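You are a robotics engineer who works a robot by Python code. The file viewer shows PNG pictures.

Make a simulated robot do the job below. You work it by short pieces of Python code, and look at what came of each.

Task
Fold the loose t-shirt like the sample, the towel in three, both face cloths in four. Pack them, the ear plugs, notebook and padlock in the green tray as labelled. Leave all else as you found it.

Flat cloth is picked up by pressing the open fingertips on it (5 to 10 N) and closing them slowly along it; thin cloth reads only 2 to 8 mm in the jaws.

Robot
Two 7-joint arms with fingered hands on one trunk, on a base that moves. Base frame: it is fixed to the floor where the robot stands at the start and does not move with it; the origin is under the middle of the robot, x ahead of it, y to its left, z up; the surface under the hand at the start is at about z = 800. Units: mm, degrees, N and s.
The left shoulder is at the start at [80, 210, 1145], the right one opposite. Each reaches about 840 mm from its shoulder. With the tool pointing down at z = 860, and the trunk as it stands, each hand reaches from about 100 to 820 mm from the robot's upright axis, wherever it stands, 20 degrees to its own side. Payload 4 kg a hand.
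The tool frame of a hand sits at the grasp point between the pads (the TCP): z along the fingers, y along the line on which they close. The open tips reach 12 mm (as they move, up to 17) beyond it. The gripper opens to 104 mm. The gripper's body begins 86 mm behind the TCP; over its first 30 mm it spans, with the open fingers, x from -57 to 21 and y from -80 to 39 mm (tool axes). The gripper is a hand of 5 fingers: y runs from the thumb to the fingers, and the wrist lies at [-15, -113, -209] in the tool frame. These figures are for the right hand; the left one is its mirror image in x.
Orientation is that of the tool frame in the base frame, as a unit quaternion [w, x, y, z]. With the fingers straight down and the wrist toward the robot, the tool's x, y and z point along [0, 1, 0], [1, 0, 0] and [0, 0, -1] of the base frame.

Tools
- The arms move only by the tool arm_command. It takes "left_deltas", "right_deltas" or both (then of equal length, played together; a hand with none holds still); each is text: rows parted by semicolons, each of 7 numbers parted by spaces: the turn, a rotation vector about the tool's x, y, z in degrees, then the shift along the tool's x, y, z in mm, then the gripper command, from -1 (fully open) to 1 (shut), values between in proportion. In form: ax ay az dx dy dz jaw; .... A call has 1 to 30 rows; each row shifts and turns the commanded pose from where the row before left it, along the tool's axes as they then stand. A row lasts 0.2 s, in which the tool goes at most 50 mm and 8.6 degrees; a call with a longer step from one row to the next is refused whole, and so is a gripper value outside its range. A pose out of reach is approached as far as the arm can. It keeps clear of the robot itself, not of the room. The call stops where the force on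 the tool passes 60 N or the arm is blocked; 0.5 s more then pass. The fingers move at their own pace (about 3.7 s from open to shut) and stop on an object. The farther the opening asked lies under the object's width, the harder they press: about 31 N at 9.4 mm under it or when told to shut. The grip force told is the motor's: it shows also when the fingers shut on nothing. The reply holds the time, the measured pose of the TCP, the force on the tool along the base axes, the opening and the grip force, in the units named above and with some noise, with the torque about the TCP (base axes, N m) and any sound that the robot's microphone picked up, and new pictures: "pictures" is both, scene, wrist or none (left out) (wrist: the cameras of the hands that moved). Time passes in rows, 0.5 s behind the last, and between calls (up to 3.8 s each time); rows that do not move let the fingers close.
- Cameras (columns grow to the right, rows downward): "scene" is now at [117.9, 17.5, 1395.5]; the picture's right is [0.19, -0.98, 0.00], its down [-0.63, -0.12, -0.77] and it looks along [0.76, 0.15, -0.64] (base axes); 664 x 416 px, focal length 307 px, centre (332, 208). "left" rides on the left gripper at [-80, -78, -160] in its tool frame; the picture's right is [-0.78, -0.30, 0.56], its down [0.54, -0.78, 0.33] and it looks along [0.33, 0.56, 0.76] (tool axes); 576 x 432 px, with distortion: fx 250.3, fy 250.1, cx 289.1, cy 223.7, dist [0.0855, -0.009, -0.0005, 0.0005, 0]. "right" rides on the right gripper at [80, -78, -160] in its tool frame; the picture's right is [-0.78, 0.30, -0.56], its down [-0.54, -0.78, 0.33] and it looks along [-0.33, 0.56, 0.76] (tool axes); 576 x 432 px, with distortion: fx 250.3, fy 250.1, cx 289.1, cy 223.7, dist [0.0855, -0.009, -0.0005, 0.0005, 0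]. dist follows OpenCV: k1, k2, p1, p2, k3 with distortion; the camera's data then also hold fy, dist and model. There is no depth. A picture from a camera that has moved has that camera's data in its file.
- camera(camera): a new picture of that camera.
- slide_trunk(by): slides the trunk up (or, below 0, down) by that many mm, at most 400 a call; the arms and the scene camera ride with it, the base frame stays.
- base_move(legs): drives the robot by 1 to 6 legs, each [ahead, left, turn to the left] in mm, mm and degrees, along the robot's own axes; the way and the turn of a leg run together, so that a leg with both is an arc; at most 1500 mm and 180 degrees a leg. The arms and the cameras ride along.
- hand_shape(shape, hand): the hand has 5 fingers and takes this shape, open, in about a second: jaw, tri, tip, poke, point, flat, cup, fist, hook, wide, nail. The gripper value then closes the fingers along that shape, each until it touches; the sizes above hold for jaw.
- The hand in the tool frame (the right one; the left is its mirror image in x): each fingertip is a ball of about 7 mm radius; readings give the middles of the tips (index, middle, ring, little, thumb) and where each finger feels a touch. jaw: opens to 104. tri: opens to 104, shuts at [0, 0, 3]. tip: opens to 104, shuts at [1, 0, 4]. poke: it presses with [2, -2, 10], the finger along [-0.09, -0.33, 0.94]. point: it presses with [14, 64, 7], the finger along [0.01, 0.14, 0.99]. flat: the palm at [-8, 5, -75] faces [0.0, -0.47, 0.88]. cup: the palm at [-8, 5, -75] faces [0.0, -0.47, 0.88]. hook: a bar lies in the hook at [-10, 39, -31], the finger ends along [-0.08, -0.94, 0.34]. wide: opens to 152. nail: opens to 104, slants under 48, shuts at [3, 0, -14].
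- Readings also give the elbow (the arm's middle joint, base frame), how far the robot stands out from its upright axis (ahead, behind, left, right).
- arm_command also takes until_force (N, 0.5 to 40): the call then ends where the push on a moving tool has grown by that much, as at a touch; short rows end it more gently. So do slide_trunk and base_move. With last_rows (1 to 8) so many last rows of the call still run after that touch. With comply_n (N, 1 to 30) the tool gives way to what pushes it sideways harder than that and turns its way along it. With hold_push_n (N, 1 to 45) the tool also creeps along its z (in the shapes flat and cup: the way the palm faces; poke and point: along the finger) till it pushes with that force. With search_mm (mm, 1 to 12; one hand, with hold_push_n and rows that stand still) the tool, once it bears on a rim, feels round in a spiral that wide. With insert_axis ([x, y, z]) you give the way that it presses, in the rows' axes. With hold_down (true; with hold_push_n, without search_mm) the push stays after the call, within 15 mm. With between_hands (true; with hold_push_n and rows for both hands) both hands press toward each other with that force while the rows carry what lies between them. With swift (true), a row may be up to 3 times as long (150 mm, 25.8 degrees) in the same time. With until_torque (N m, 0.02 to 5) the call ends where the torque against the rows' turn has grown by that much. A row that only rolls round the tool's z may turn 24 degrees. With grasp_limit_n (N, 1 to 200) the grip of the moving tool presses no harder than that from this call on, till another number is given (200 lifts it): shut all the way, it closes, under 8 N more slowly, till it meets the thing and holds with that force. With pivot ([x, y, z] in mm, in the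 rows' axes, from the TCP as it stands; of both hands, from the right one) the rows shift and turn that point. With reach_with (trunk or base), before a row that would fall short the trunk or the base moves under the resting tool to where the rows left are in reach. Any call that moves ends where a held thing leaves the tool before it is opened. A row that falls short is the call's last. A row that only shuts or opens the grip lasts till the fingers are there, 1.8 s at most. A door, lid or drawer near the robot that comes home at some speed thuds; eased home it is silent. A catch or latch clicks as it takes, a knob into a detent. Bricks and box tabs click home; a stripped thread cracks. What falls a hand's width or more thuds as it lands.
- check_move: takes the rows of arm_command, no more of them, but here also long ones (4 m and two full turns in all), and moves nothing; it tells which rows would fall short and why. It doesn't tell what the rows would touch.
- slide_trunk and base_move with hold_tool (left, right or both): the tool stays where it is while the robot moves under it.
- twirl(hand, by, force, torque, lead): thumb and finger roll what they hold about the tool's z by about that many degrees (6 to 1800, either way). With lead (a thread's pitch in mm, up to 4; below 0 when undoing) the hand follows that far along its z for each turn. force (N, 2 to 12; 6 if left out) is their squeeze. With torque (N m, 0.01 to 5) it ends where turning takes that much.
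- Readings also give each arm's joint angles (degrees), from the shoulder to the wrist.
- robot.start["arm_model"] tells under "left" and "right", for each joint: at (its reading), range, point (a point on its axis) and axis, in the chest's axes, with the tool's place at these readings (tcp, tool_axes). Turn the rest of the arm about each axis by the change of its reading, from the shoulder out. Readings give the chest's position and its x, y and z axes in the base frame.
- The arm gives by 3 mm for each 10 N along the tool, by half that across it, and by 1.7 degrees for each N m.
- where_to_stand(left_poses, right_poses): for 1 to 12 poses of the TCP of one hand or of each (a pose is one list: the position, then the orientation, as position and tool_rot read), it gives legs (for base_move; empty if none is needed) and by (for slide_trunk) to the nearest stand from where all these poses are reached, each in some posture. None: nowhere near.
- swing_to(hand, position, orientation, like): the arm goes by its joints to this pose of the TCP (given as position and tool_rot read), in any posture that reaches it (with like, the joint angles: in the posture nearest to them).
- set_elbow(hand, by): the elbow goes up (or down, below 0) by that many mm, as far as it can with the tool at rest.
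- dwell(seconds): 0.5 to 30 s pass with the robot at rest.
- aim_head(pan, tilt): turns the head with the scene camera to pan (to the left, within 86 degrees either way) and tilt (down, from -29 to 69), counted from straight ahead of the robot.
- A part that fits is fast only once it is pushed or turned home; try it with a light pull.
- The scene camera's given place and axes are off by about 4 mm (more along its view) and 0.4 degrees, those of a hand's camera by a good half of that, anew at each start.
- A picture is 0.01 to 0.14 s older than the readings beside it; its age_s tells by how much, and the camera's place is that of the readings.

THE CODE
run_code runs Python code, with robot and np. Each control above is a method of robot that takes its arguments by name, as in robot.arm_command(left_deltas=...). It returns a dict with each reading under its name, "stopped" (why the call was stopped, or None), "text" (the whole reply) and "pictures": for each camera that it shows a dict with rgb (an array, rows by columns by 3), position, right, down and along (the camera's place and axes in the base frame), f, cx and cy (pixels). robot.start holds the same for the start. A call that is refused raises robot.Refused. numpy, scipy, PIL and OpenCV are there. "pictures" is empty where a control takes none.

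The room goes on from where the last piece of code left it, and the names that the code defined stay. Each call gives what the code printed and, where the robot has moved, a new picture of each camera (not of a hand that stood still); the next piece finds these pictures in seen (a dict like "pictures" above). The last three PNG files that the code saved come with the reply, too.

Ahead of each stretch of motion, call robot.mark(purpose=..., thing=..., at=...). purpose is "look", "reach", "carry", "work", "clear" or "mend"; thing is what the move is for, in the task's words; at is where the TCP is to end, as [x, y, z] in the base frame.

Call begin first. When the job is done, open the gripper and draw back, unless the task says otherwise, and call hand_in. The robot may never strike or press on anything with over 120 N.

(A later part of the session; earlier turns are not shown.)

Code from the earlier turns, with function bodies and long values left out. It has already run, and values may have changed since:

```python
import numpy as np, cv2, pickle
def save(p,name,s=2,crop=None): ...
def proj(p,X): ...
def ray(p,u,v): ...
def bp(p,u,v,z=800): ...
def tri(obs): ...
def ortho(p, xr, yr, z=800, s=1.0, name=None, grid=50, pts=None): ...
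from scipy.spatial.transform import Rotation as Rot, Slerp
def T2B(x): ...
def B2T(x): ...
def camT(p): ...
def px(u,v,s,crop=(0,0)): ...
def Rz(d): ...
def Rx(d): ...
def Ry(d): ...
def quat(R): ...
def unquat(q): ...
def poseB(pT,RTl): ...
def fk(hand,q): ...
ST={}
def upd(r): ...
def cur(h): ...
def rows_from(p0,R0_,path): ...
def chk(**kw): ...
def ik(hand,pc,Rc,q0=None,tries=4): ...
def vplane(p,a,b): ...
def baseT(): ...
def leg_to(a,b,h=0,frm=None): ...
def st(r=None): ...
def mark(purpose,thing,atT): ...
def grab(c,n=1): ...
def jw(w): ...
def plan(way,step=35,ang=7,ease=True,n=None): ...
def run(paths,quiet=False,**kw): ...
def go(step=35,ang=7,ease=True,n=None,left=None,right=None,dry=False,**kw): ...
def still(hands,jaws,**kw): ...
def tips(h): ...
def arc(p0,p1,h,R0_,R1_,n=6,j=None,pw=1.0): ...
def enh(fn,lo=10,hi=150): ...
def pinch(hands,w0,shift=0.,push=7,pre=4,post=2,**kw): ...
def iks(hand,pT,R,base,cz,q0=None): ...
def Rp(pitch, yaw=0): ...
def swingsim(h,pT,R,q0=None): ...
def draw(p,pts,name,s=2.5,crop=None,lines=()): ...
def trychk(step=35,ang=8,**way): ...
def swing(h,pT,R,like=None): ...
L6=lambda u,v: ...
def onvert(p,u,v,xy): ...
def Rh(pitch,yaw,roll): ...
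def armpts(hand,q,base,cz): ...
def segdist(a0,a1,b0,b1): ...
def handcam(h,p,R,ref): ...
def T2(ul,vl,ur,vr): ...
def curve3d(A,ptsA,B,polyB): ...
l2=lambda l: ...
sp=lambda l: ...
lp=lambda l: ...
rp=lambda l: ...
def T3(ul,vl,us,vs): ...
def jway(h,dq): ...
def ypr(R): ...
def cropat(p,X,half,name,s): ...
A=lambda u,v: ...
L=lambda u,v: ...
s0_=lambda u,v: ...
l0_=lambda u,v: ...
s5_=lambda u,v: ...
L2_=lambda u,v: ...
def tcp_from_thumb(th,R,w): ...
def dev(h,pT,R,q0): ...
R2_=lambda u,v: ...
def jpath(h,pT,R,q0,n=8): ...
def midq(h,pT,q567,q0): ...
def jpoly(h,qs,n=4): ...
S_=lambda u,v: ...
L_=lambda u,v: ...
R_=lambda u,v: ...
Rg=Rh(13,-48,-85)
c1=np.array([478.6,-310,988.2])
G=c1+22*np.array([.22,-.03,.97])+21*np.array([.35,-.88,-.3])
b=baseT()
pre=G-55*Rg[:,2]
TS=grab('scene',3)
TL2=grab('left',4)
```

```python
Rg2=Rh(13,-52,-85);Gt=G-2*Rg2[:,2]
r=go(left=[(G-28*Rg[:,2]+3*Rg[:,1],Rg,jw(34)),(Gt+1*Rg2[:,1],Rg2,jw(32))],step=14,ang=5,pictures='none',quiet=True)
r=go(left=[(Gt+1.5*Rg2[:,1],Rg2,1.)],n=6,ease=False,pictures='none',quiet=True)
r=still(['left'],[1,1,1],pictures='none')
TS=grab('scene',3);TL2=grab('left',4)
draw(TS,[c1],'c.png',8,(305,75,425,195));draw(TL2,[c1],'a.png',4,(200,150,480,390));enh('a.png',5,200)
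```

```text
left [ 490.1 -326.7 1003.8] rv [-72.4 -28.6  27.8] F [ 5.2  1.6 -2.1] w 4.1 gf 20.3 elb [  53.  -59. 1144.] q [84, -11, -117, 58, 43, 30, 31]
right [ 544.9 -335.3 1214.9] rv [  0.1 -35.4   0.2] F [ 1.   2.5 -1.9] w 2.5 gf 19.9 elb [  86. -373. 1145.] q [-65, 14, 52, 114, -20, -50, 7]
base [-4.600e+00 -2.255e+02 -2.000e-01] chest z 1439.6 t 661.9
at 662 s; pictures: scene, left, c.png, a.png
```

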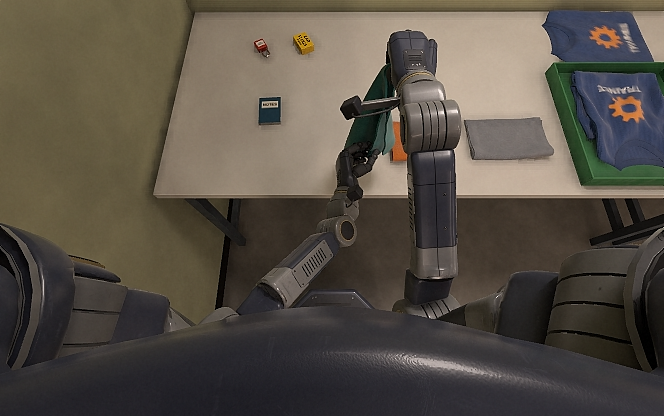

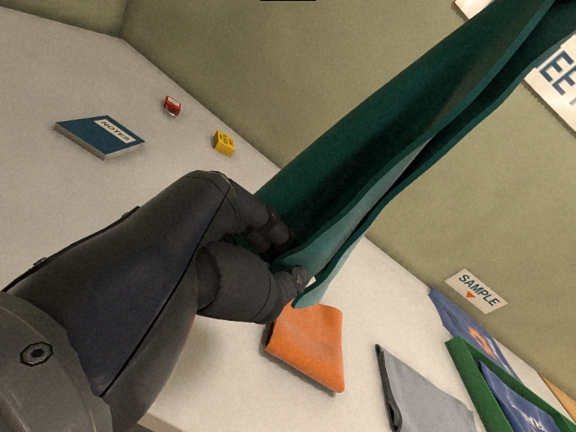

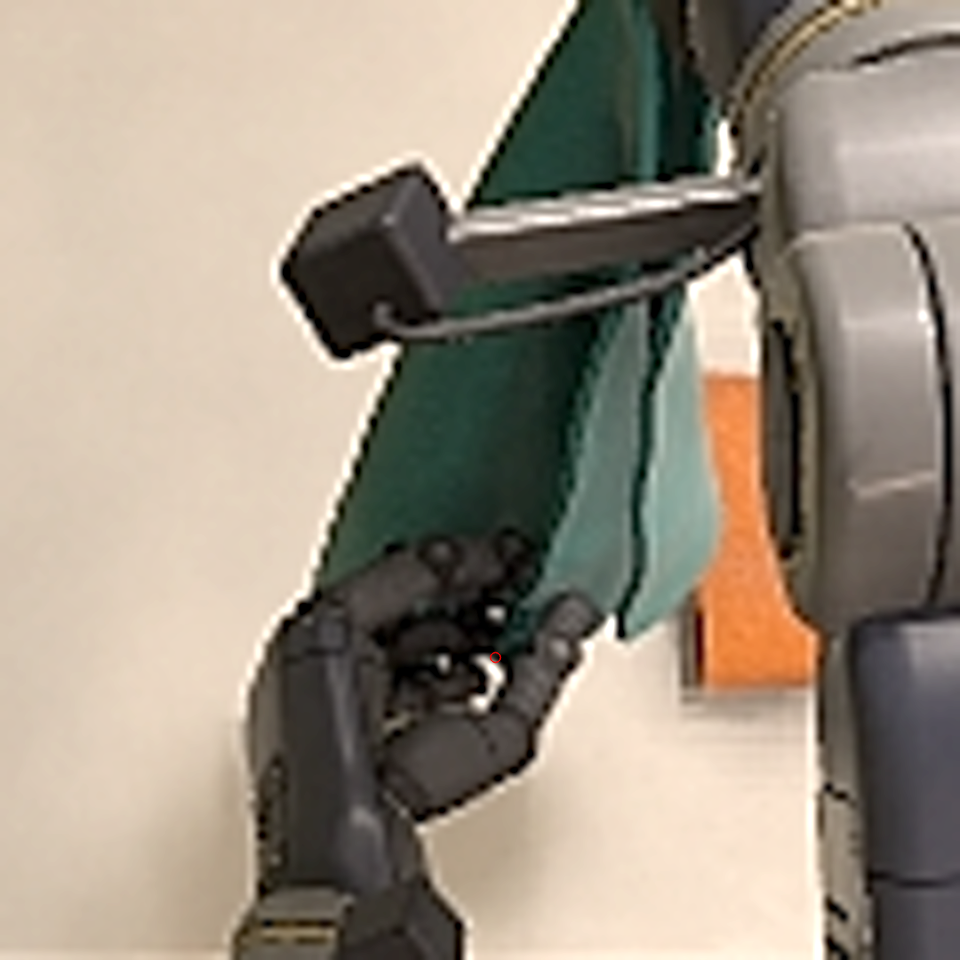

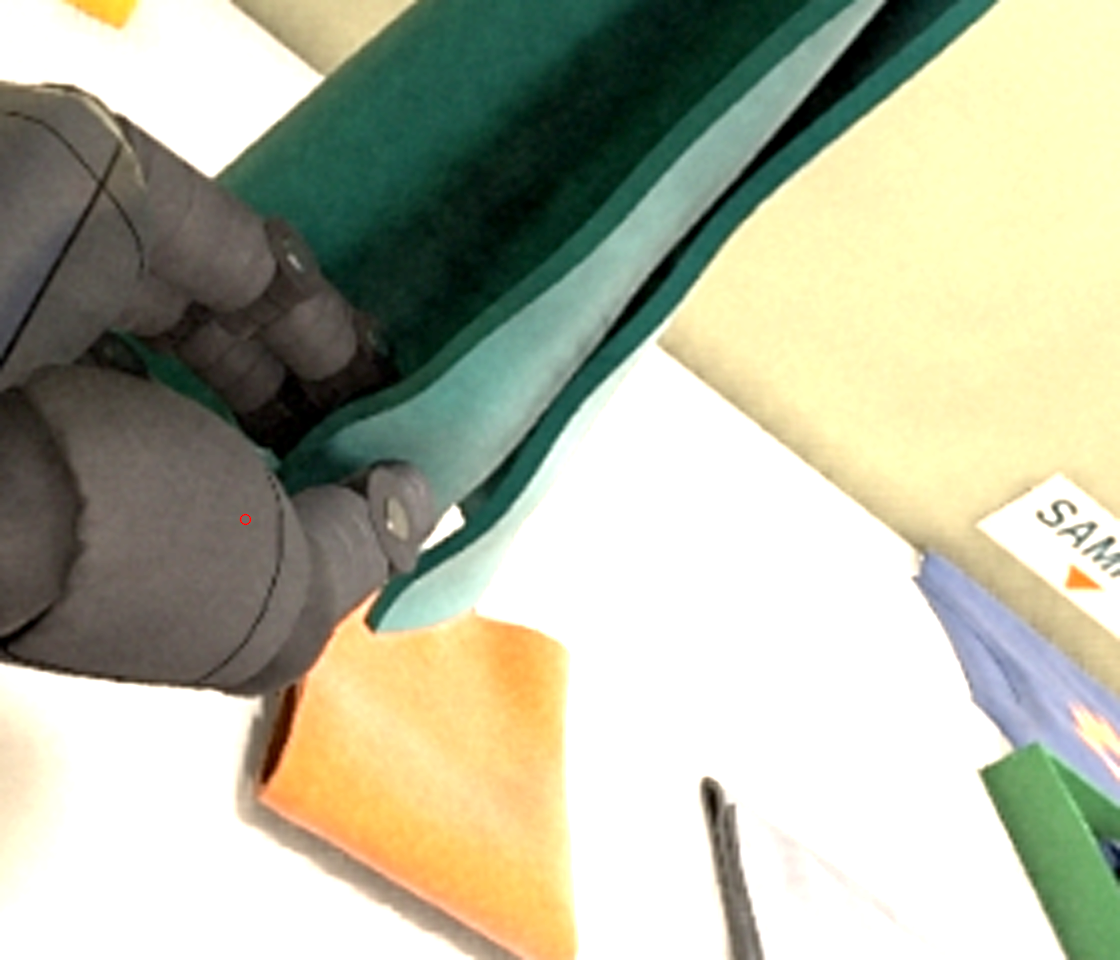

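```python
qa=np.array(ST['left_joint angles'],float);b=baseT()
print(iks('left',(530,-115,1140),Rp(50,0),b,1439.6,np.array([20,0,-30,105,0,-40,0.])))
pr0=cur('right')[0];pl0=cur('left')[0];prE=np.array([530,-333,1140.]);plE=np.array([530,-115,1140.])
qe=ik('left',Rz(-b[2])@(plE-[b[0],b[1],1439.6]),Rz(-b[2])@Rp(50,0),np.array([40,0,-50,105,0,-40,0.]))[0];print(qe.round())
qm=midq('left',(505,-200,1040),[30,0,20],(qa+qe)/2);print(qm.round())
jp=jpoly('left',[qm,qe])
lw=[];rw=[];d0=pl0-pr0;d1=plE-prE
for k,(p,R,pts) in enumerate(jp):
    s=(k+1)/8;pr=pr0+(prE-pr0)*s;d=d0+(d1-d0)*s;d=d/np.linalg.norm(d)*(212 if k<7 else 218)
    lw.append((pr+d,R,1.));rw.append((pr,Slerp([0,1],Rot.from_matrix([cur('right')[1],Rp(50,0)]))(s).as_matrix(),1.))
    print(p.round(),(pr+d).round(),'z',R[:,2].round(2),'x',R[:,0].round(2),'d',(d/np.linalg.norm(d)).round(2),'elb',pts[3].round())
lw[-1]=(plE,Rp(50,0),1.)
trychk(left=lw,right=rw)
```

```text
l q[4, -4, -22, 106, -37, -31, 35] e0 elb[34, -11, 1142]
[ 23.  -5. -40. 106. -36. -30.  33.]
[ 54. -21. -58.  85.  30.   0.  20.]
[ 507. -311. 1028.] [ 491. -297. 1004.] z [ 0.61 -0.75 -0.23] x [-0.07  0.24 -0.97] d [-0.25  0.18 -0.95] elb [  40.  -76. 1147.]
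[ 517. -283. 1042.] [ 491. -261. 1004.] z [ 0.63 -0.73 -0.27] x [-0.1   0.27 -0.96] d [-0.24  0.35 -0.91] elb [  26.  -86. 1152.]
[ 517. -244. 1044.] [ 494. -220. 1014.] z [ 0.63 -0.7  -0.34] x [-0.14  0.33 -0.94] d [-0.21  0.54 -0.82] elb [  10.  -95. 1157.]
[ 508. -197. 1038.] [ 501. -181. 1035.] z [ 0.63 -0.65 -0.43] x [-0.19  0.4  -0.89] d [-0.17  0.72 -0.67] elb [  -8. -100. 1163.]
[ 505. -195. 1048.] [ 509. -151. 1064.] z [ 0.55 -0.6  -0.59] x [-0.08  0.66 -0.75] d [-0.13  0.86 -0.49] elb [  -5.  -75. 1156.]
[ 508. -179. 1062.] [ 517. -132. 1095.] z [ 0.52 -0.45 -0.72] x [ 0.01  0.85 -0.52] d [-0.08  0.95 -0.3 ] elb [   3.  -54. 1150.]
[ 519. -149. 1089.] [ 524. -123. 1120.] z [ 0.56 -0.24 -0.79] x [ 0.05  0.96 -0.26] d [-0.04  0.99 -0.14] elb [  15.  -35. 1146.]
[ 533. -112. 1138.] [ 530. -115. 1140.] z [ 0.64 -0.   -0.77] x [ 0.  1. -0.] d [0. 1. 0.] elb [  31.  -20. 1142.]
15 ['every row is in reach']
at 662 s; pictures: scene
```

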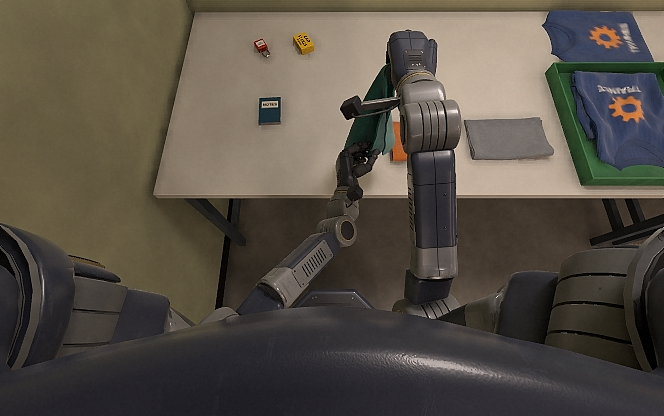

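```python
mark('work','teal face cloth',plE)
r=go(left=lw,right=rw,step=25,ang=7,pictures='none')
robot.dwell(seconds=1.5)
TS=grab('scene',3);TL=grab('left',3);TR=grab('right',3)
draw(TS,[],'c.png',5,(230,50,450,220))
```

```text
left [ 529.8 -113.3 1138.8] rv [ -0.4 -39.9   0.3] F [ 4.3 -1.2 -2.6] w 4.1 gf 20.5 elb [ 209.  185. 1256.] q [52, 51, -116, 107, 145, 67, -86]
right [ 529.9 -332.9 1140.5] rv [ -0.1 -39.8  -0.3] F [ 1.2  2.2 -2.3] w 2.4 gf 20.1 elb [  46. -471. 1143.] q [-71, -6, 47, 107, -41, -36, 45]
base [-4.600e+00 -2.255e+02 -2.000e-01] chest z 1439.6 t 665.9
at 668 s; pictures: scene, right, left, c.png
```

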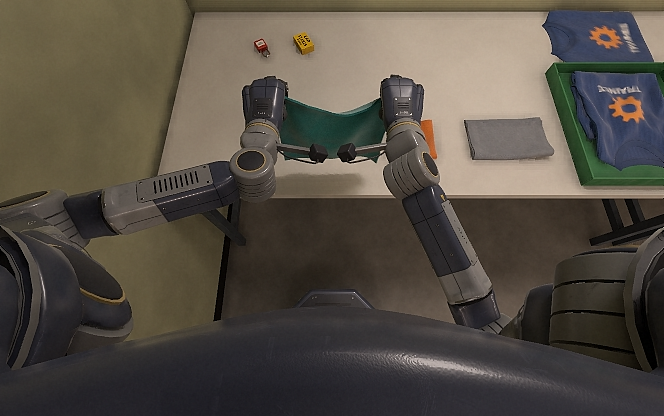

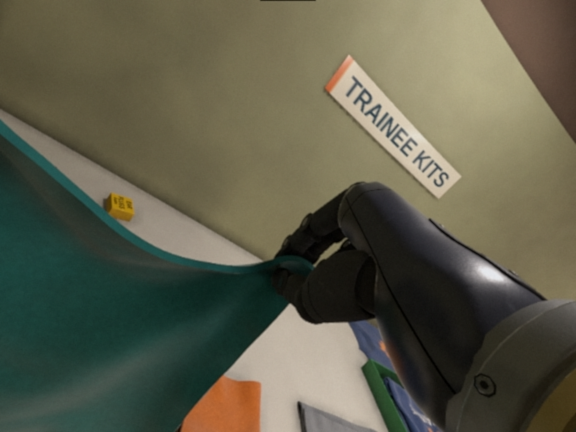

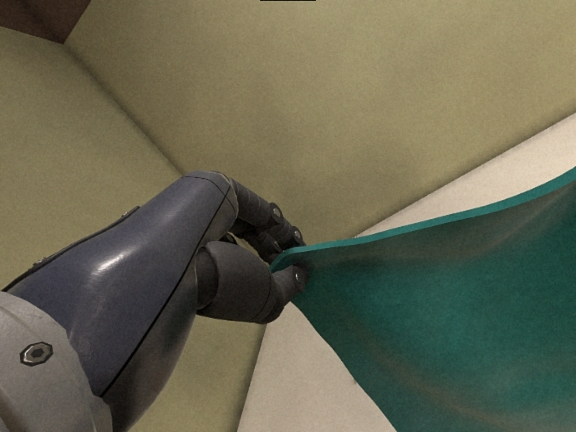

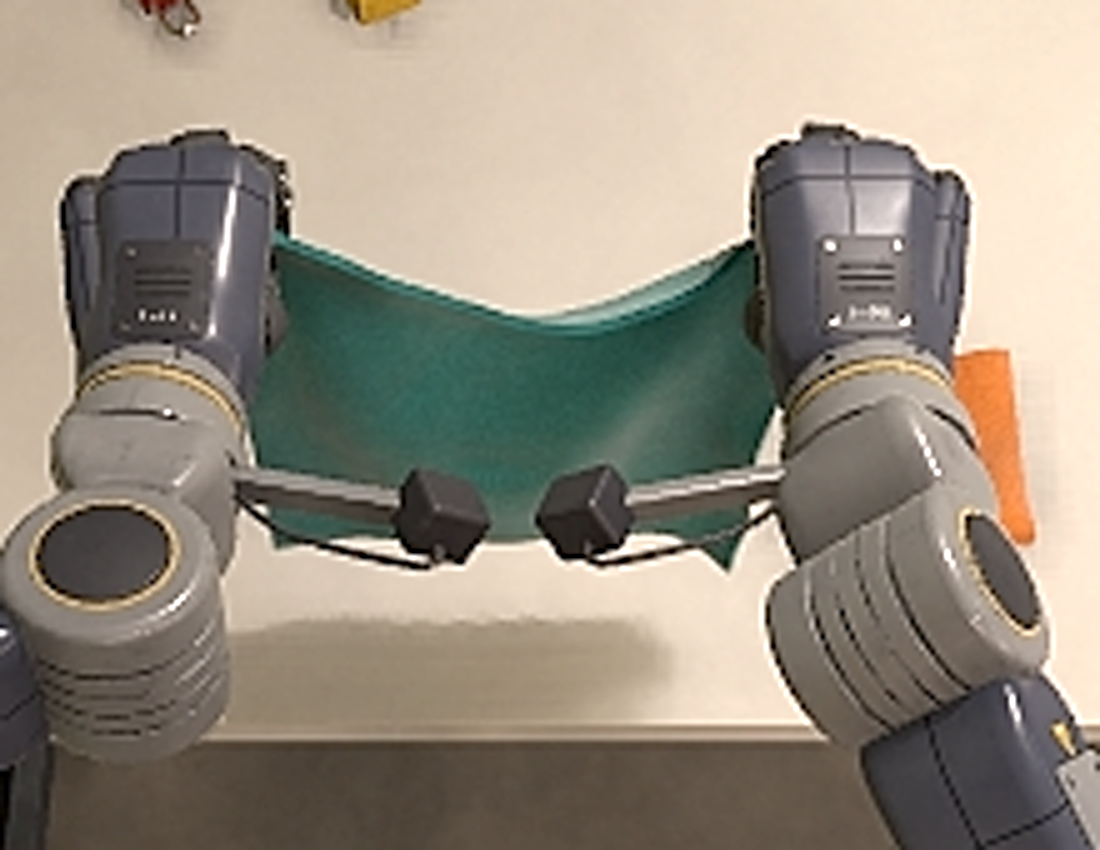

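```python
S_=lambda u,v:px(u,v,5,(230,50))
poly=[S_(*q) for q in [(272,236),(330,256),(390,283),(450,305),(510,325),(560,333),(610,322),(660,303),(705,280),(750,243)]]
el=curve3d(TL,[(300,249),(350,241),(400,232),(450,220),(500,206),(540,191),(570,176)],TS,poly)
er=curve3d(TR,[(5,131),(50,171),(100,213),(150,250),(200,265),(235,270),(270,265)],TS,poly)
P=np.array([q for q,_ in el]+[q for q,_ in er]);P=P[np.argsort(-P[:,1])]
print(np.linalg.norm(np.diff(P,axis=0),axis=1).sum(),P[0],P[-1])
for u,v in [(275,547),(728,572),(500,542)]:
    print([bp(TS,*S_(u,v),z).round() for z in (870,890,910)])
```

```text
(array([ 515.8, -134.1, 1155.9]), array([0.1, 0.1]))
(array([ 507.6, -165.8, 1146.6]), array([0.1, 0.1]))
(array([ 500.8, -191.5, 1139.8]), array([0.3, 0.3]))
(array([ 494.1, -213.4, 1136.5]), array([0.1, 0.1]))
(array([ 490.9, -231.7, 1133.5]), array([0.1, 0.1]))
(array([ 489.5, -244.8, 1132.7]), array([0.1, 0.1]))
(array([ 496.3, -258.2, 1128.5]), array([0., 0.]))
(array([ 508.6, -173.3, 1140.3]), array([0.1, 0.1]))
(array([ 500.1, -195.6, 1138.2]), array([0., 0.]))
(array([ 491. , -221.2, 1136.3]), array([0.1, 0.1]))
(array([ 492.7, -246.8, 1129.2]), array([0., 0.]))
(array([ 501.6, -273.3, 1129. ]), array([0.2, 0.2]))
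(array([ 509.9, -294.2, 1132.3]), array([0., 0.]))
(array([ 515.9, -313.3, 1144.9]), array([0.1, 0.1]))
198.98799815927822 [ 515.8 -134.1 1155.9] [ 515.9 -313.3 1144.9]
[array([542., -85., 870.]), array([530., -89., 890.]), array([519., -92., 910.])]
[array([ 525., -349.,  870.]), array([ 513., -346.,  890.]), array([ 502., -343.,  910.])]
[array([ 545., -217.,  870.]), array([ 533., -217.,  890.]), array([ 521., -217.,  910.])]
at 668 s; pictures: none, as the robot has not moved
```

```python
bc=-222;sp=234
mark('work','teal face cloth',(520,bc+sp/2,1085))
r=go(left=[((520,bc+sp/2,1150),Rp(50,0),1.)],right=[((520,bc-sp/2,1150),Rp(50,0),1.)],step=8,ang=5,pictures='none',quiet=True)
r=robot.slide_trunk(by=-60);upd(r);st(r)
b=baseT()
for cz in (1380,1305):
  for a0 in (-5,80):
    print(cz,a0,[iks(h,(a,bc+s*sp/2,z),Rp(50,0),(a0,b[1],0),cz,np.array(ST[h+'_joint angles'],float)) for h,s in(('left',1),) for a,z in((718,900),(556,830))])
TS=grab('scene',3);TL=grab('left',3);TR=grab('right',3)
draw(TS,[],'c.png',5,(230,50,450,220))
```

```text
left [ 520.7 -104.3 1090.4] rv [ -0.  -39.9   0.3] F [ 3.1 -1.7 -1.3] w 4.1 gf 20.5 elb [ 204.  194. 1203.] q [54, 52, -118, 111, 146, 68, -87]
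right [ 519.6 -337.9 1090.2] rv [  0.2 -39.7   0.2] F [ 0.8  4.1 -4.1] w 2.4 gf 19.3 elb [  43. -488. 1086.] q [-74, -9, 49, 111, -38, -38, 45]
base [-4.600e+00 -2.255e+02 -2.000e-01] chest z 1379.5 t 671.0
1380 -5 ['l q[3, 43, -68, 21, 96, 30, -35] e0 elb[270, 13, 1156]', 'l q[34, 20, -89, 46, 86, 42, -42] e0 elb[146, 58, 1099]']
1380 80 ['l q[24, 24, -64, 51, 92, 29, -59] e0 elb[254, 46, 1103]', 'l q[64, 21, -130, 59, 95, 54, -46] e0 elb[197, 100, 1106]']
1305 -5 ['l q[16, 39, -62, 47, 118, 26, -74] e0 elb[243, 51, 1067]', 'l q[60, 15, -98, 68, 94, 32, -67] e0 elb[97, 65, 1017]']
1305 80 ['l q[37, 27, -77, 69, 121, 32, -87] e0 elb[252, 78, 1036]', 'l q[67, 32, -137, 80, 112, 59, -61] e0 elb[214, 146, 1059]']
at 672 s; pictures: scene, right, left, c.png
```

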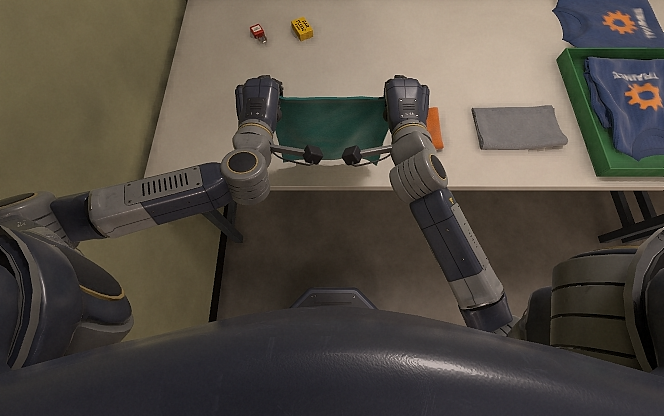

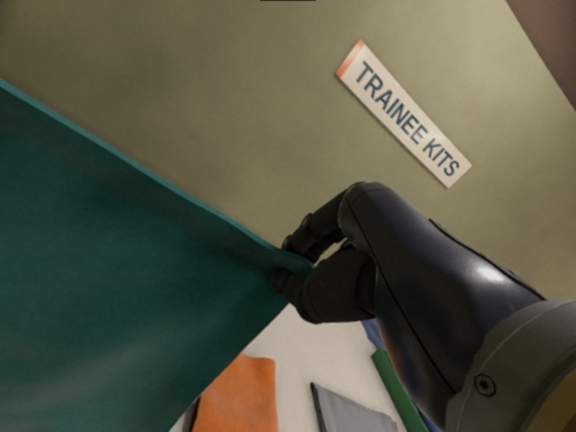

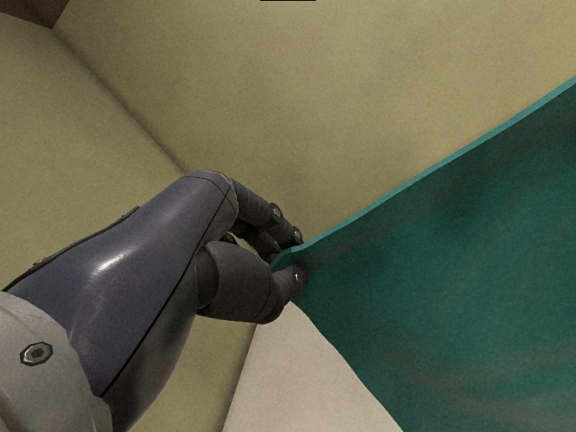

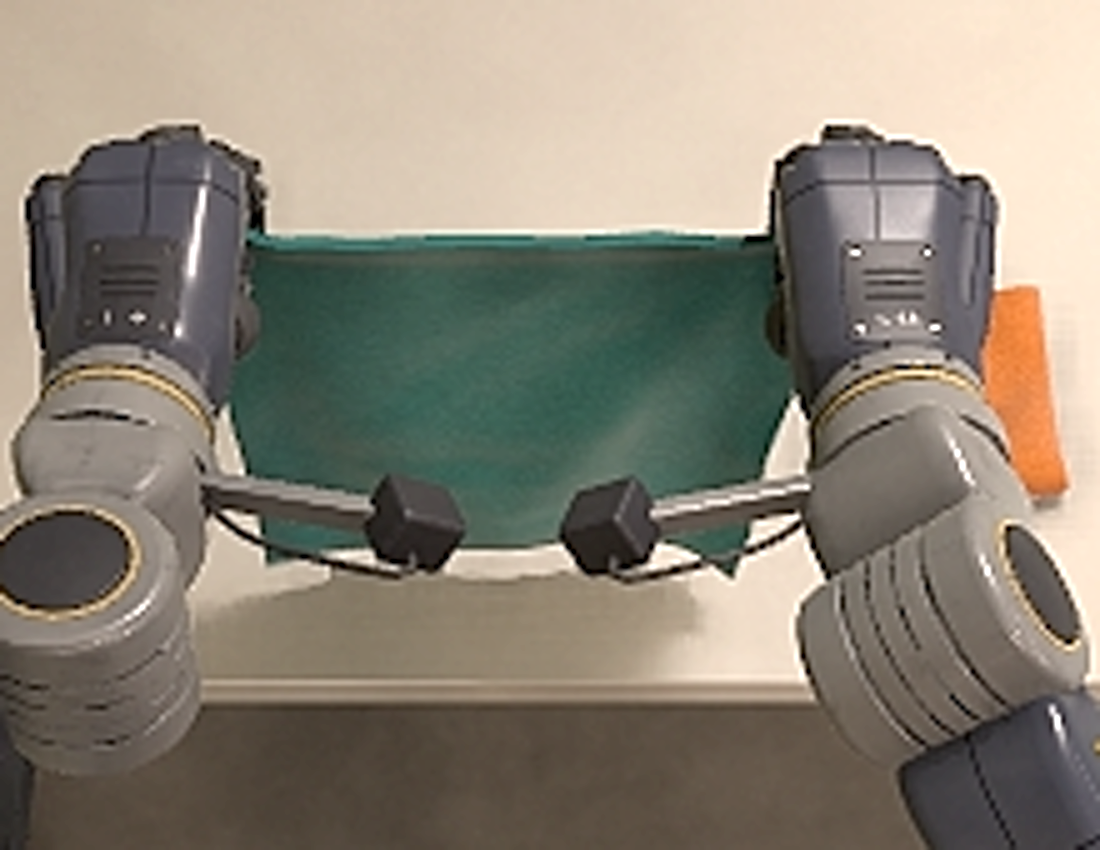

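```python
sp=231
def both(path,j=1.,pitch=50):
    return dict(left=[((a,bc+sp/2,z),Rp(pitch,0),j) for a,z in path],right=[((a,bc-sp/2,z),Rp(pitch,0),j) for a,z in path])
lay=[(540,1058),(620,1000),(685,940),(718,900)];back=[(690,901),(655,900),(615,886),(584,858),(556,830)]
trychk(**both(lay+back))
for u,v in [(270,565),(733,578),(500,546)]:
    print([bp(TS,*S_(u,v),z).round() for z in (825,840,855)])
```

```text
15 ['every row is in reach']
[array([521., -86., 825.]), array([513., -89., 840.]), array([504., -91., 855.])]
[array([ 512., -349.,  825.]), array([ 504., -347.,  840.]), array([ 495., -344.,  855.])]
[array([ 533., -217.,  825.]), array([ 525., -217.,  840.]), array([ 516., -217.,  855.])]
at 672 s; pictures: scene
```

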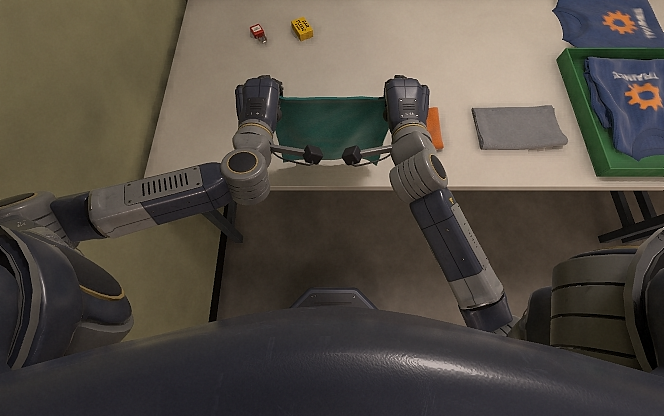

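```python
mark('work','teal face cloth',(718,bc,900))
r=go(**both(lay),step=16,ang=5,pictures='none')
TS=grab('scene',4);TL=grab('left',3);TR=grab('right',3)
ortho(TS,(440,800),(-420,-20),803,2.5,'o.png')
```

```text
left [ 718.6 -107.4  900.2] rv [  0.2 -40.2  -0.4] F [ 2.2 -1.5 -0.3] w 3.9 gf 19.6 elb [ 297.   31. 1180.] q [6, 48, -98, 25, 124, 37, -36]
right [ 719.8 -338.7  899.7] rv [ -0.2 -40.2  -0.2] F [ 1.4  2.3 -1.3] w 2.4 gf 20.3 elb [ 240. -336. 1147.] q [-25, 41, 63, 24, -46, 22, 0]
base [-4.600e+00 -2.255e+02 -2.000e-01] chest z 1378.7 t 676.7
at 677 s; pictures: scene, right, left, o.png
```

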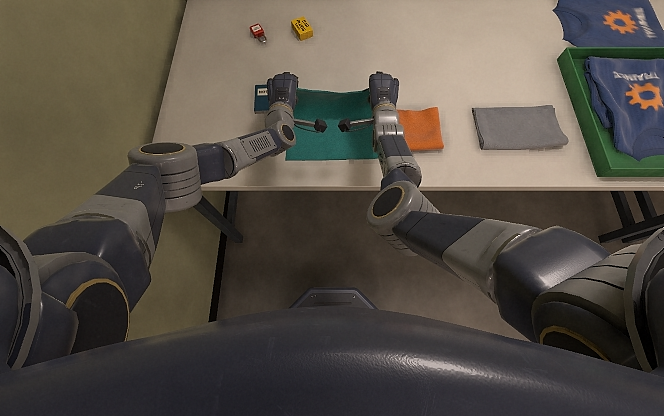

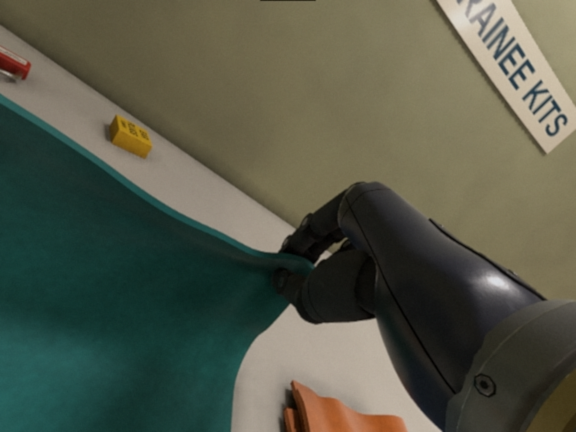

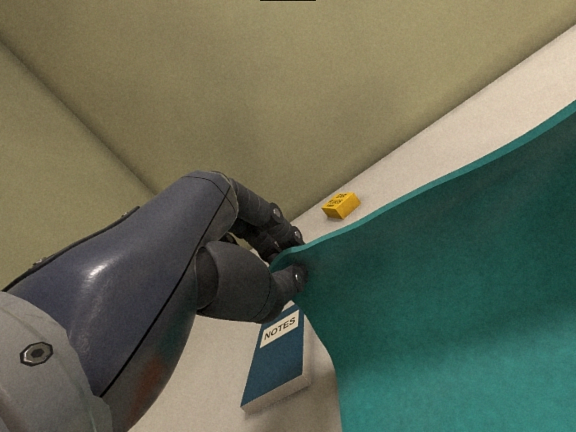

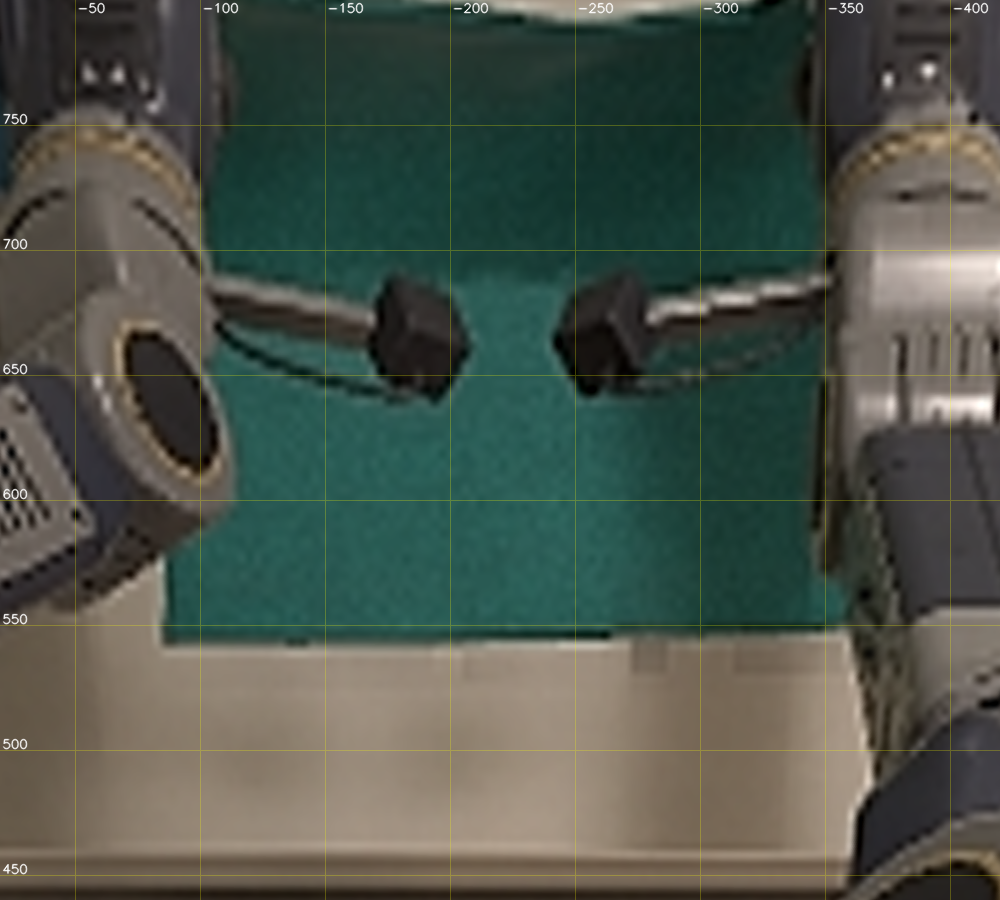

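```python
back=[(705,901),(670,900),(630,886),(599,858),(571,830)]
def both2(path,j=1.,pitch=50,sk=2.):
    return dict(left=[((a-sk,bc+sp/2,z),Rp(pitch,0),j) for a,z in path],right=[((a+sk,bc-sp/2,z),Rp(pitch,0),j) for a,z in path])
mark('work','teal face cloth',(571,bc,830))
r=go(**both2(back),step=14,ang=5,pictures='none')
TS=grab('scene',4);TL=grab('left',3);TR=grab('right',3)
ortho(TS,(440,800),(-420,-20),806,2.5,'o.png')
```

```text
left [ 568.3 -107.1  830.8] rv [ -0.3 -40.1  -0.2] F [ 3.8 -0.9 -0.4] w 3.9 gf 20.1 elb [ 218.   79. 1132.] q [27, 33, -112, 44, 114, 54, -39]
right [ 572.3 -338.1  830.5] rv [ -0.1 -40.2   0.2] F [ 3.6  2.2 -1.5] w 2.4 gf 19.5 elb [ 108. -338. 1097.] q [-60, 20, 79, 43, -30, 27, 3]
base [-4.600e+00 -2.255e+02 -2.000e-01] chest z 1380.2 t 680.1
at 680 s; pictures: scene, right, left, o.png
```

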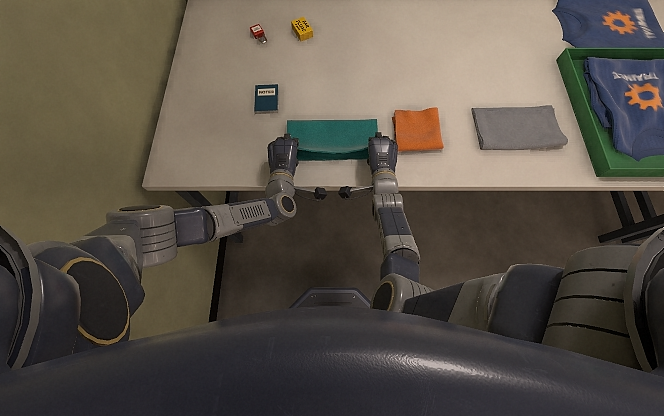

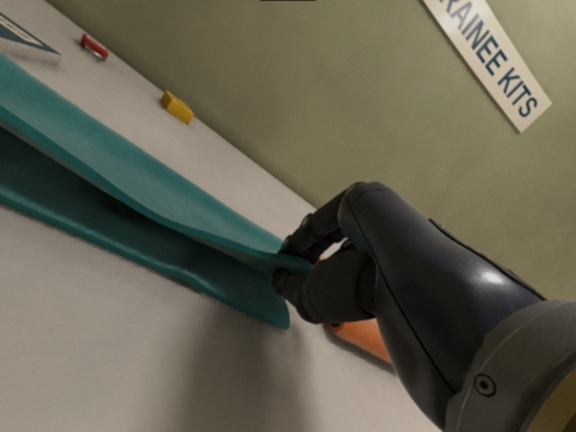

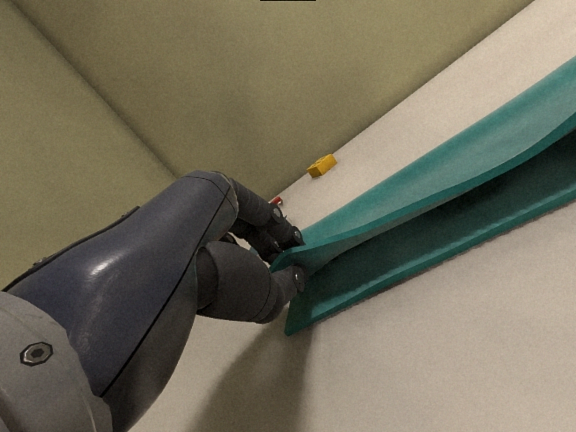

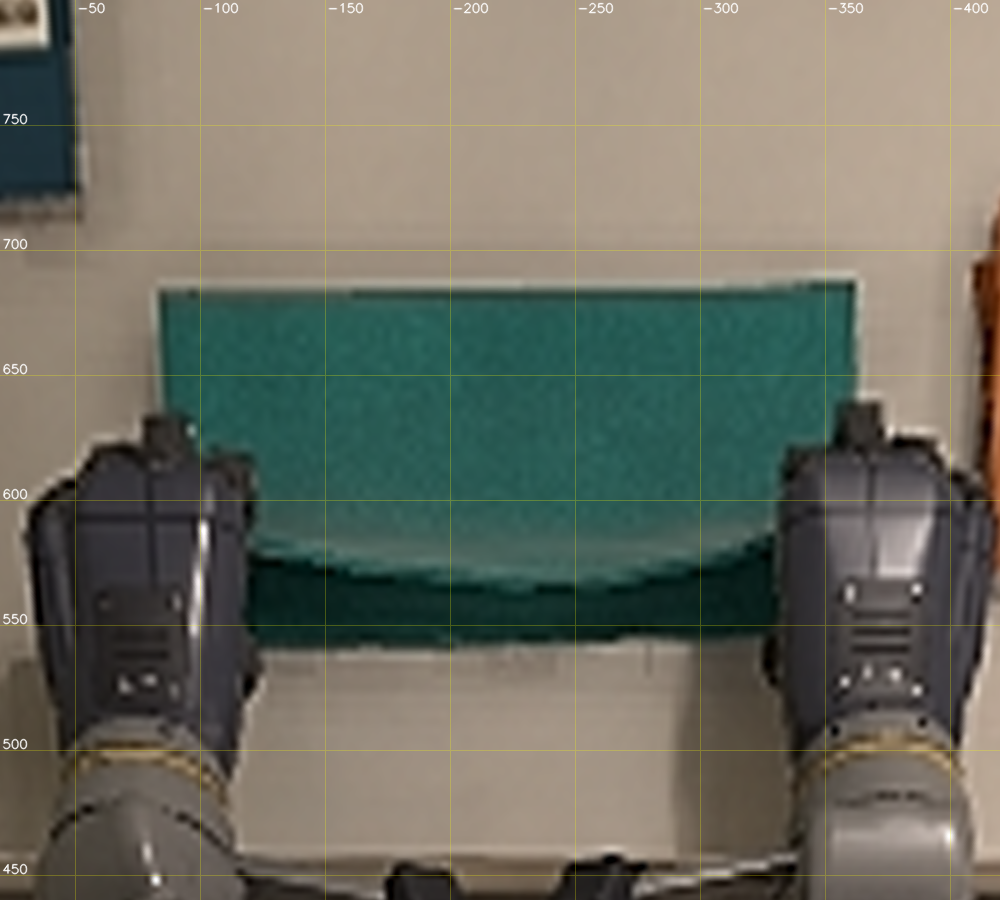

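```python
mark('clear','teal face cloth',(505,bc,890))
r=go(**both2([(571,834)],j=jw(26)),n=4,ease=False,pictures='none',quiet=True)
r=go(**both2([(541,844),(505,890)],j=jw(28)),step=14,ang=5,pictures='none')
TS=grab('scene',4);TL=grab('left',3);TR=grab('right',3)
ortho(TS,(440,800),(-420,-20),810,2.5,'o.png')
```

```text
left [ 503.8 -106.8  889.5] rv [ -0.1 -39.8   0.3] F [ 3.2 -2.1 -1.8] w 26.2 gf 0.0 elb [ 176.  138. 1140.] q [51, 34, -130, 73, 118, 61, -56]
right [ 506.9 -337.3  890.9] rv [  0.  -39.7  -0.4] F [ 2.   1.4 -2.1] w 27.0 gf 0.0 elb [  20. -305. 1114.] q [-107, 25, 125, 73, -50, 18, 23]
base [-4.600e+00 -2.255e+02 -2.000e-01] chest z 1380.0 t 684.0
at 684 s; pictures: scene, right, left, o.png
```

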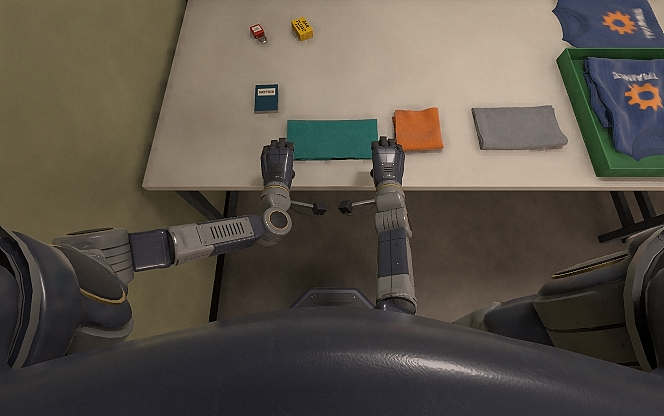

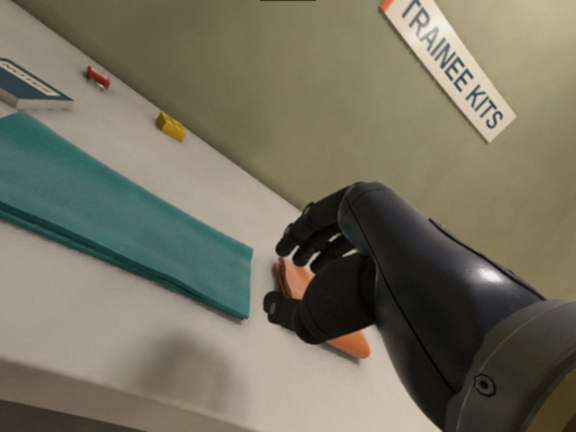

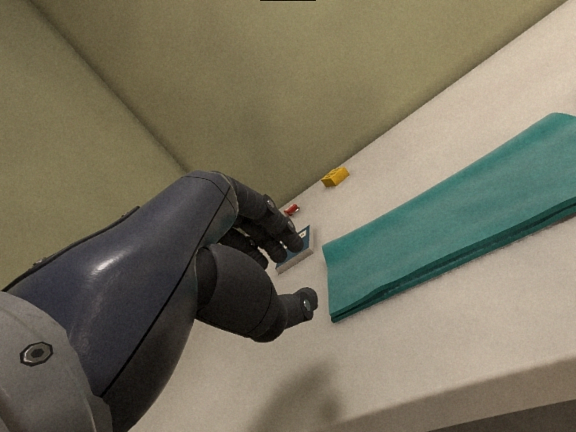

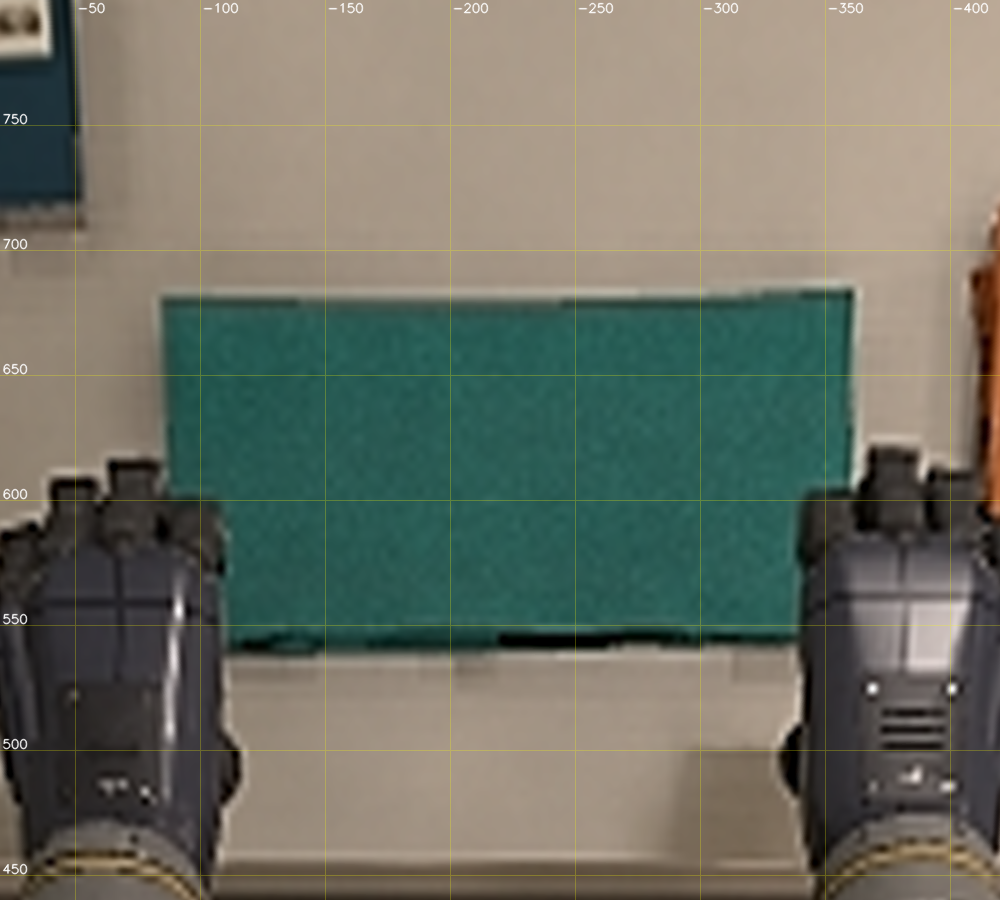

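```python
print('left');ql=swingsim('left',(470,30,1050),Rp(70,0),np.array([-10,-21,0,120,-13,-55,22.]))
print('right');qr=swingsim('right',(580,-222,965),Rp(90,90),np.array([-10,10,0,90,0,-60,-80.]))
for a0 in (28,100):
    for pT,R in [((612,-222,817),Rp(90,90)),((565,-222,817),Rp(90,-5)),((464,-222,800),Rp(31,0)),((665,-222,843),Rp(102,0))]:
        print(a0,pT,iks('right',pT,R,(a0,-225,0),1305,np.array([-10,10,0,90,0,-60,-20.])))
```

```text
left
[-13.  -6.  27. 116.  16. -55. -14.] 0.0
[ 501. -111.  892.] wrist [280. -97. 979.] elbow [ 175.  134. 1141.]
[ 536. -228.  992.] wrist [ 315. -149. 1037.] elbow [ 173.  102. 1123.]
[ 547. -291. 1095.] wrist [ 340. -173. 1095.] elbow [ 164.   71. 1107.]
[ 548. -308. 1172.] wrist [ 356. -170. 1143.] elbow [ 148.   43. 1095.]
[ 550. -291. 1209.] wrist [ 363. -146. 1175.] elbow [ 127.   18. 1087.]
[ 553. -249. 1203.] wrist [ 362. -107. 1191.] elbow [ 103.   -0. 1082.]
[ 550. -182. 1162.] wrist [ 349.  -58. 1197.] elbow [  76.  -12. 1080.]
[ 527.  -87. 1103.] wrist [ 325.   -6. 1200.] elbow [  49.  -17. 1081.]
[ 470.   30. 1050.] wrist [ 292.   45. 1208.] elbow [  24.  -14. 1084.]
right
[ -7.  55. -16.  29.  50. -76. -83.] 0.0
[ 504. -342.  893.] wrist [ 282. -356.  980.] elbow [  17. -308. 1114.]
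[ 523. -272.  879.] wrist [ 316. -295.  996.] elbow [  43. -287. 1121.]
[ 545. -195.  886.] wrist [ 358. -246. 1025.] elbow [  76. -273. 1128.]
[ 566. -127.  911.] wrist [ 403. -213. 1063.] elbow [ 116. -268. 1135.]
[582. -81. 944.] wrist [ 449. -199. 1103.] elbow [ 160. -274. 1143.]
[591. -65. 970.] wrist [ 492. -203. 1138.] elbow [ 205. -292. 1153.]
[594. -83. 981.] wrist [ 531. -226. 1162.] elbow [ 246. -322. 1164.]
[ 591. -137.  977.] wrist [ 567. -269. 1174.] elbow [ 281. -364. 1177.]
[ 580. -222.  965.] wrist [ 595. -335. 1174.] elbow [ 306. -415. 1192.]
28 (612, -222, 817) r q[-11, 61, -4, 2, 46, -62, -99] e1 elb[355, -390, 1144]
28 (565, -222, 817) r q[-38, 24, 10, 63, -27, -57, 41] e0 elb[186, -369, 1023]
28 (464, -222, 800) r q[-33, 5, -31, 42, 69, 75, -41] e0 elb[119, -440, 1005]
28 (665, -222, 843) r q[-26, 55, 21, 23, -27, -54, 22] e0 elb[314, -324, 1119]
100 (612, -222, 817) r q[1, 38, -30, 45, 55, -70, -79] e0 elb[350, -447, 1059]
100 (565, -222, 817) r q[-37, 12, -1, 78, -27, -63, 49] e0 elb[213, -410, 1008]
100 (464, -222, 800) r q[36, -20, -63, 47, 24, 69, -31] e0 elb[78, -386, 1026]
100 (665, -222, 843) r q[-39, 39, 28, 53, -25, -64, 19] e0 elb[308, -319, 1061]
at 684 s; pictures: none, as the robot has not moved
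```

```python
mark('clear','teal face cloth',(450,30,1080))
r=go(left=[((470,-30,980),Rp(42,8),jw(40)),((450,30,1080),Rp(50,10),jw(50))],step=35,ang=7,pictures='none')
qr=swingsim('right',(572,-222,1000),Rp(90,90),np.array([-10,10,0,90,0,-60,-80.]))
```

```text
left [ 450.    29.9 1080. ] rv [  3.5 -39.9   9.1] F [ 3.4 -1.5 -1.7] w 47.9 gf 0.0 elb [ 115.  265. 1273.] q [79, 66, -140, 121, 136, 70, -70]
right [ 506.9 -336.8  890.9] rv [  0.1 -39.6  -0.2] F [ 1.5  2.4 -2.5] w 27.0 gf 0.0 elb [  20. -305. 1114.] q [-107, 25, 125, 73, -50, 18, 23]
base [-4.600e+00 -2.255e+02 -2.000e-01] chest z 1380.0 t 686.0
[ -3.  54. -24.  39.  55. -80. -75.] 0.0
[ 504. -343.  893.] wrist [ 283. -357.  980.] elbow [  18. -308. 1114.]
[ 530. -276.  890.] wrist [ 321. -298. 1002.] elbow [  44. -288. 1120.]
[ 559. -203.  907.] wrist [ 366. -252. 1039.] elbow [  79. -275. 1126.]
[ 584. -138.  942.] wrist [ 413. -224. 1084.] elbow [ 120. -272. 1133.]
[602. -93. 983.] wrist [ 458. -213. 1130.] elbow [ 165. -280. 1141.]
[ 608.  -75. 1014.] wrist [ 498. -218. 1170.] elbow [ 209. -301. 1149.]
[ 605.  -90. 1027.] wrist [ 533. -240. 1198.] elbow [ 250. -334. 1160.]
[ 593. -140. 1019.] wrist [ 563. -278. 1211.] elbow [ 282. -379. 1173.]
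[ 572. -222. 1000.] wrist [ 587. -335. 1209.] elbow [ 303. -434. 1188.]
at 686 s; pictures: scene, left
```

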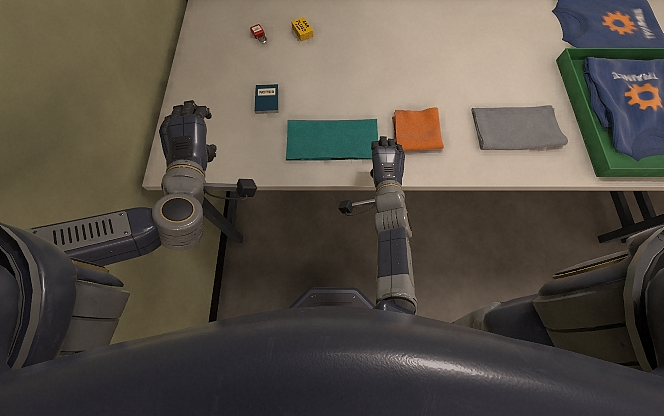

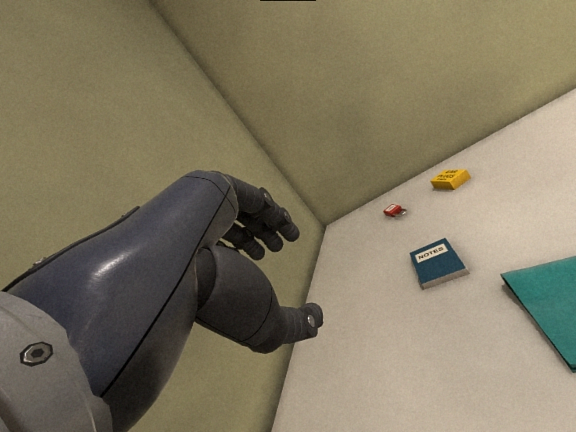

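```python
print(ST.get('stands out'))
r=robot.set_elbow(hand='left',by=-180);upd(r);st(r);print(r['stands out'])
```

```text
[540.0, 270.0, 560.0, 290.0]
left [ 450.3   30.3 1079.6] rv [  3.6 -40.1   9. ] F [ 3.4 -1.9 -1.3] w 48.0 gf 0.0 elb [   2.  203. 1185.] q [106, 47, -138, 121, 131, 48, -93]
right [ 506.7 -337.1  891. ] rv [  0.  -39.7  -0.4] F [ 0.6  2.1 -2.6] w 27.0 gf 0.0 elb [  20. -305. 1113.] q [-107, 25, 125, 73, -50, 18, 23]
base [-4.600e+00 -2.255e+02 -2.000e-01] chest z 1379.7 t 687.3
[540.0, 270.0, 500.0, 290.0]
at 687 s; pictures: scene
```

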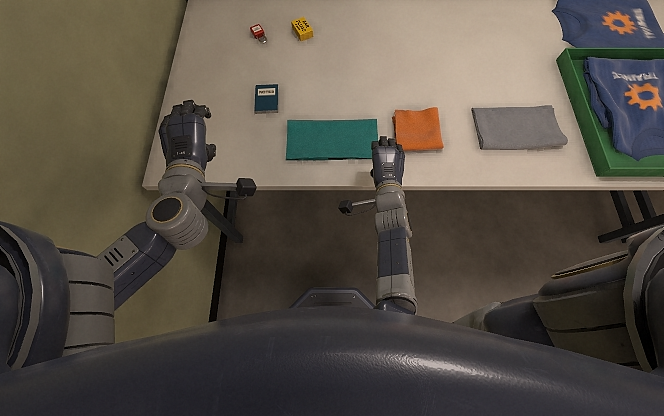

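```python
mark('reach','teal face cloth',(612,-222,880))
r=swing('right',(572,-222,1000),Rp(90,90),like=qr)
if r is not None:
    r=robot.base_move(legs=[leg_to(35,-225,0)]);upd(r)
    r=robot.slide_trunk(by=-110);upd(r);st(r)
    TS=grab('scene',3);TR=grab('right',3)
    ortho(TS,(440,800),(-420,-20),810,2.5,'o.png')
```

```text
left [ 450.5   30.5 1079.9] rv [  3.5 -39.9   9.1] F [ 3.2 -1.6 -0.6] w 48.0 gf 0.1 elb [1.000e+00 2.050e+02 1.185e+03] q [106, 47, -138, 121, 131, 48, -93]
right [ 572.3 -221.6 1000.2] rv [ 0.   0.2 90. ] F [-0.8  3.1 -1.8] w 27.0 gf 0.0 elb [ 301. -431. 1181.] q [-2, 52, -23, 42, 53, -81, -75]
base [-4.600e+00 -2.255e+02 -2.000e-01] chest z 1379.0 t 692.0
left [488.2  32.8 970.3] rv [  3.6 -39.9   9.3] F [ 4.1 -1.7 -0.1] w 48.0 gf 0.0 elb [  38.  205. 1075.] q [106, 47, -138, 121, 131, 48, -93]
right [ 610.8 -219.3  890.8] rv [ 0.   0.2 90.1] F [-1.6  1.9  0.3] w 27.0 gf 0.0 elb [ 340. -429. 1071.] q [-2, 52, -23, 42, 53, -81, -75]
base [  32.5 -223.4    0. ] chest z 1268.7 t 695.5
at 695 s; pictures: scene, right, left, o.png
```

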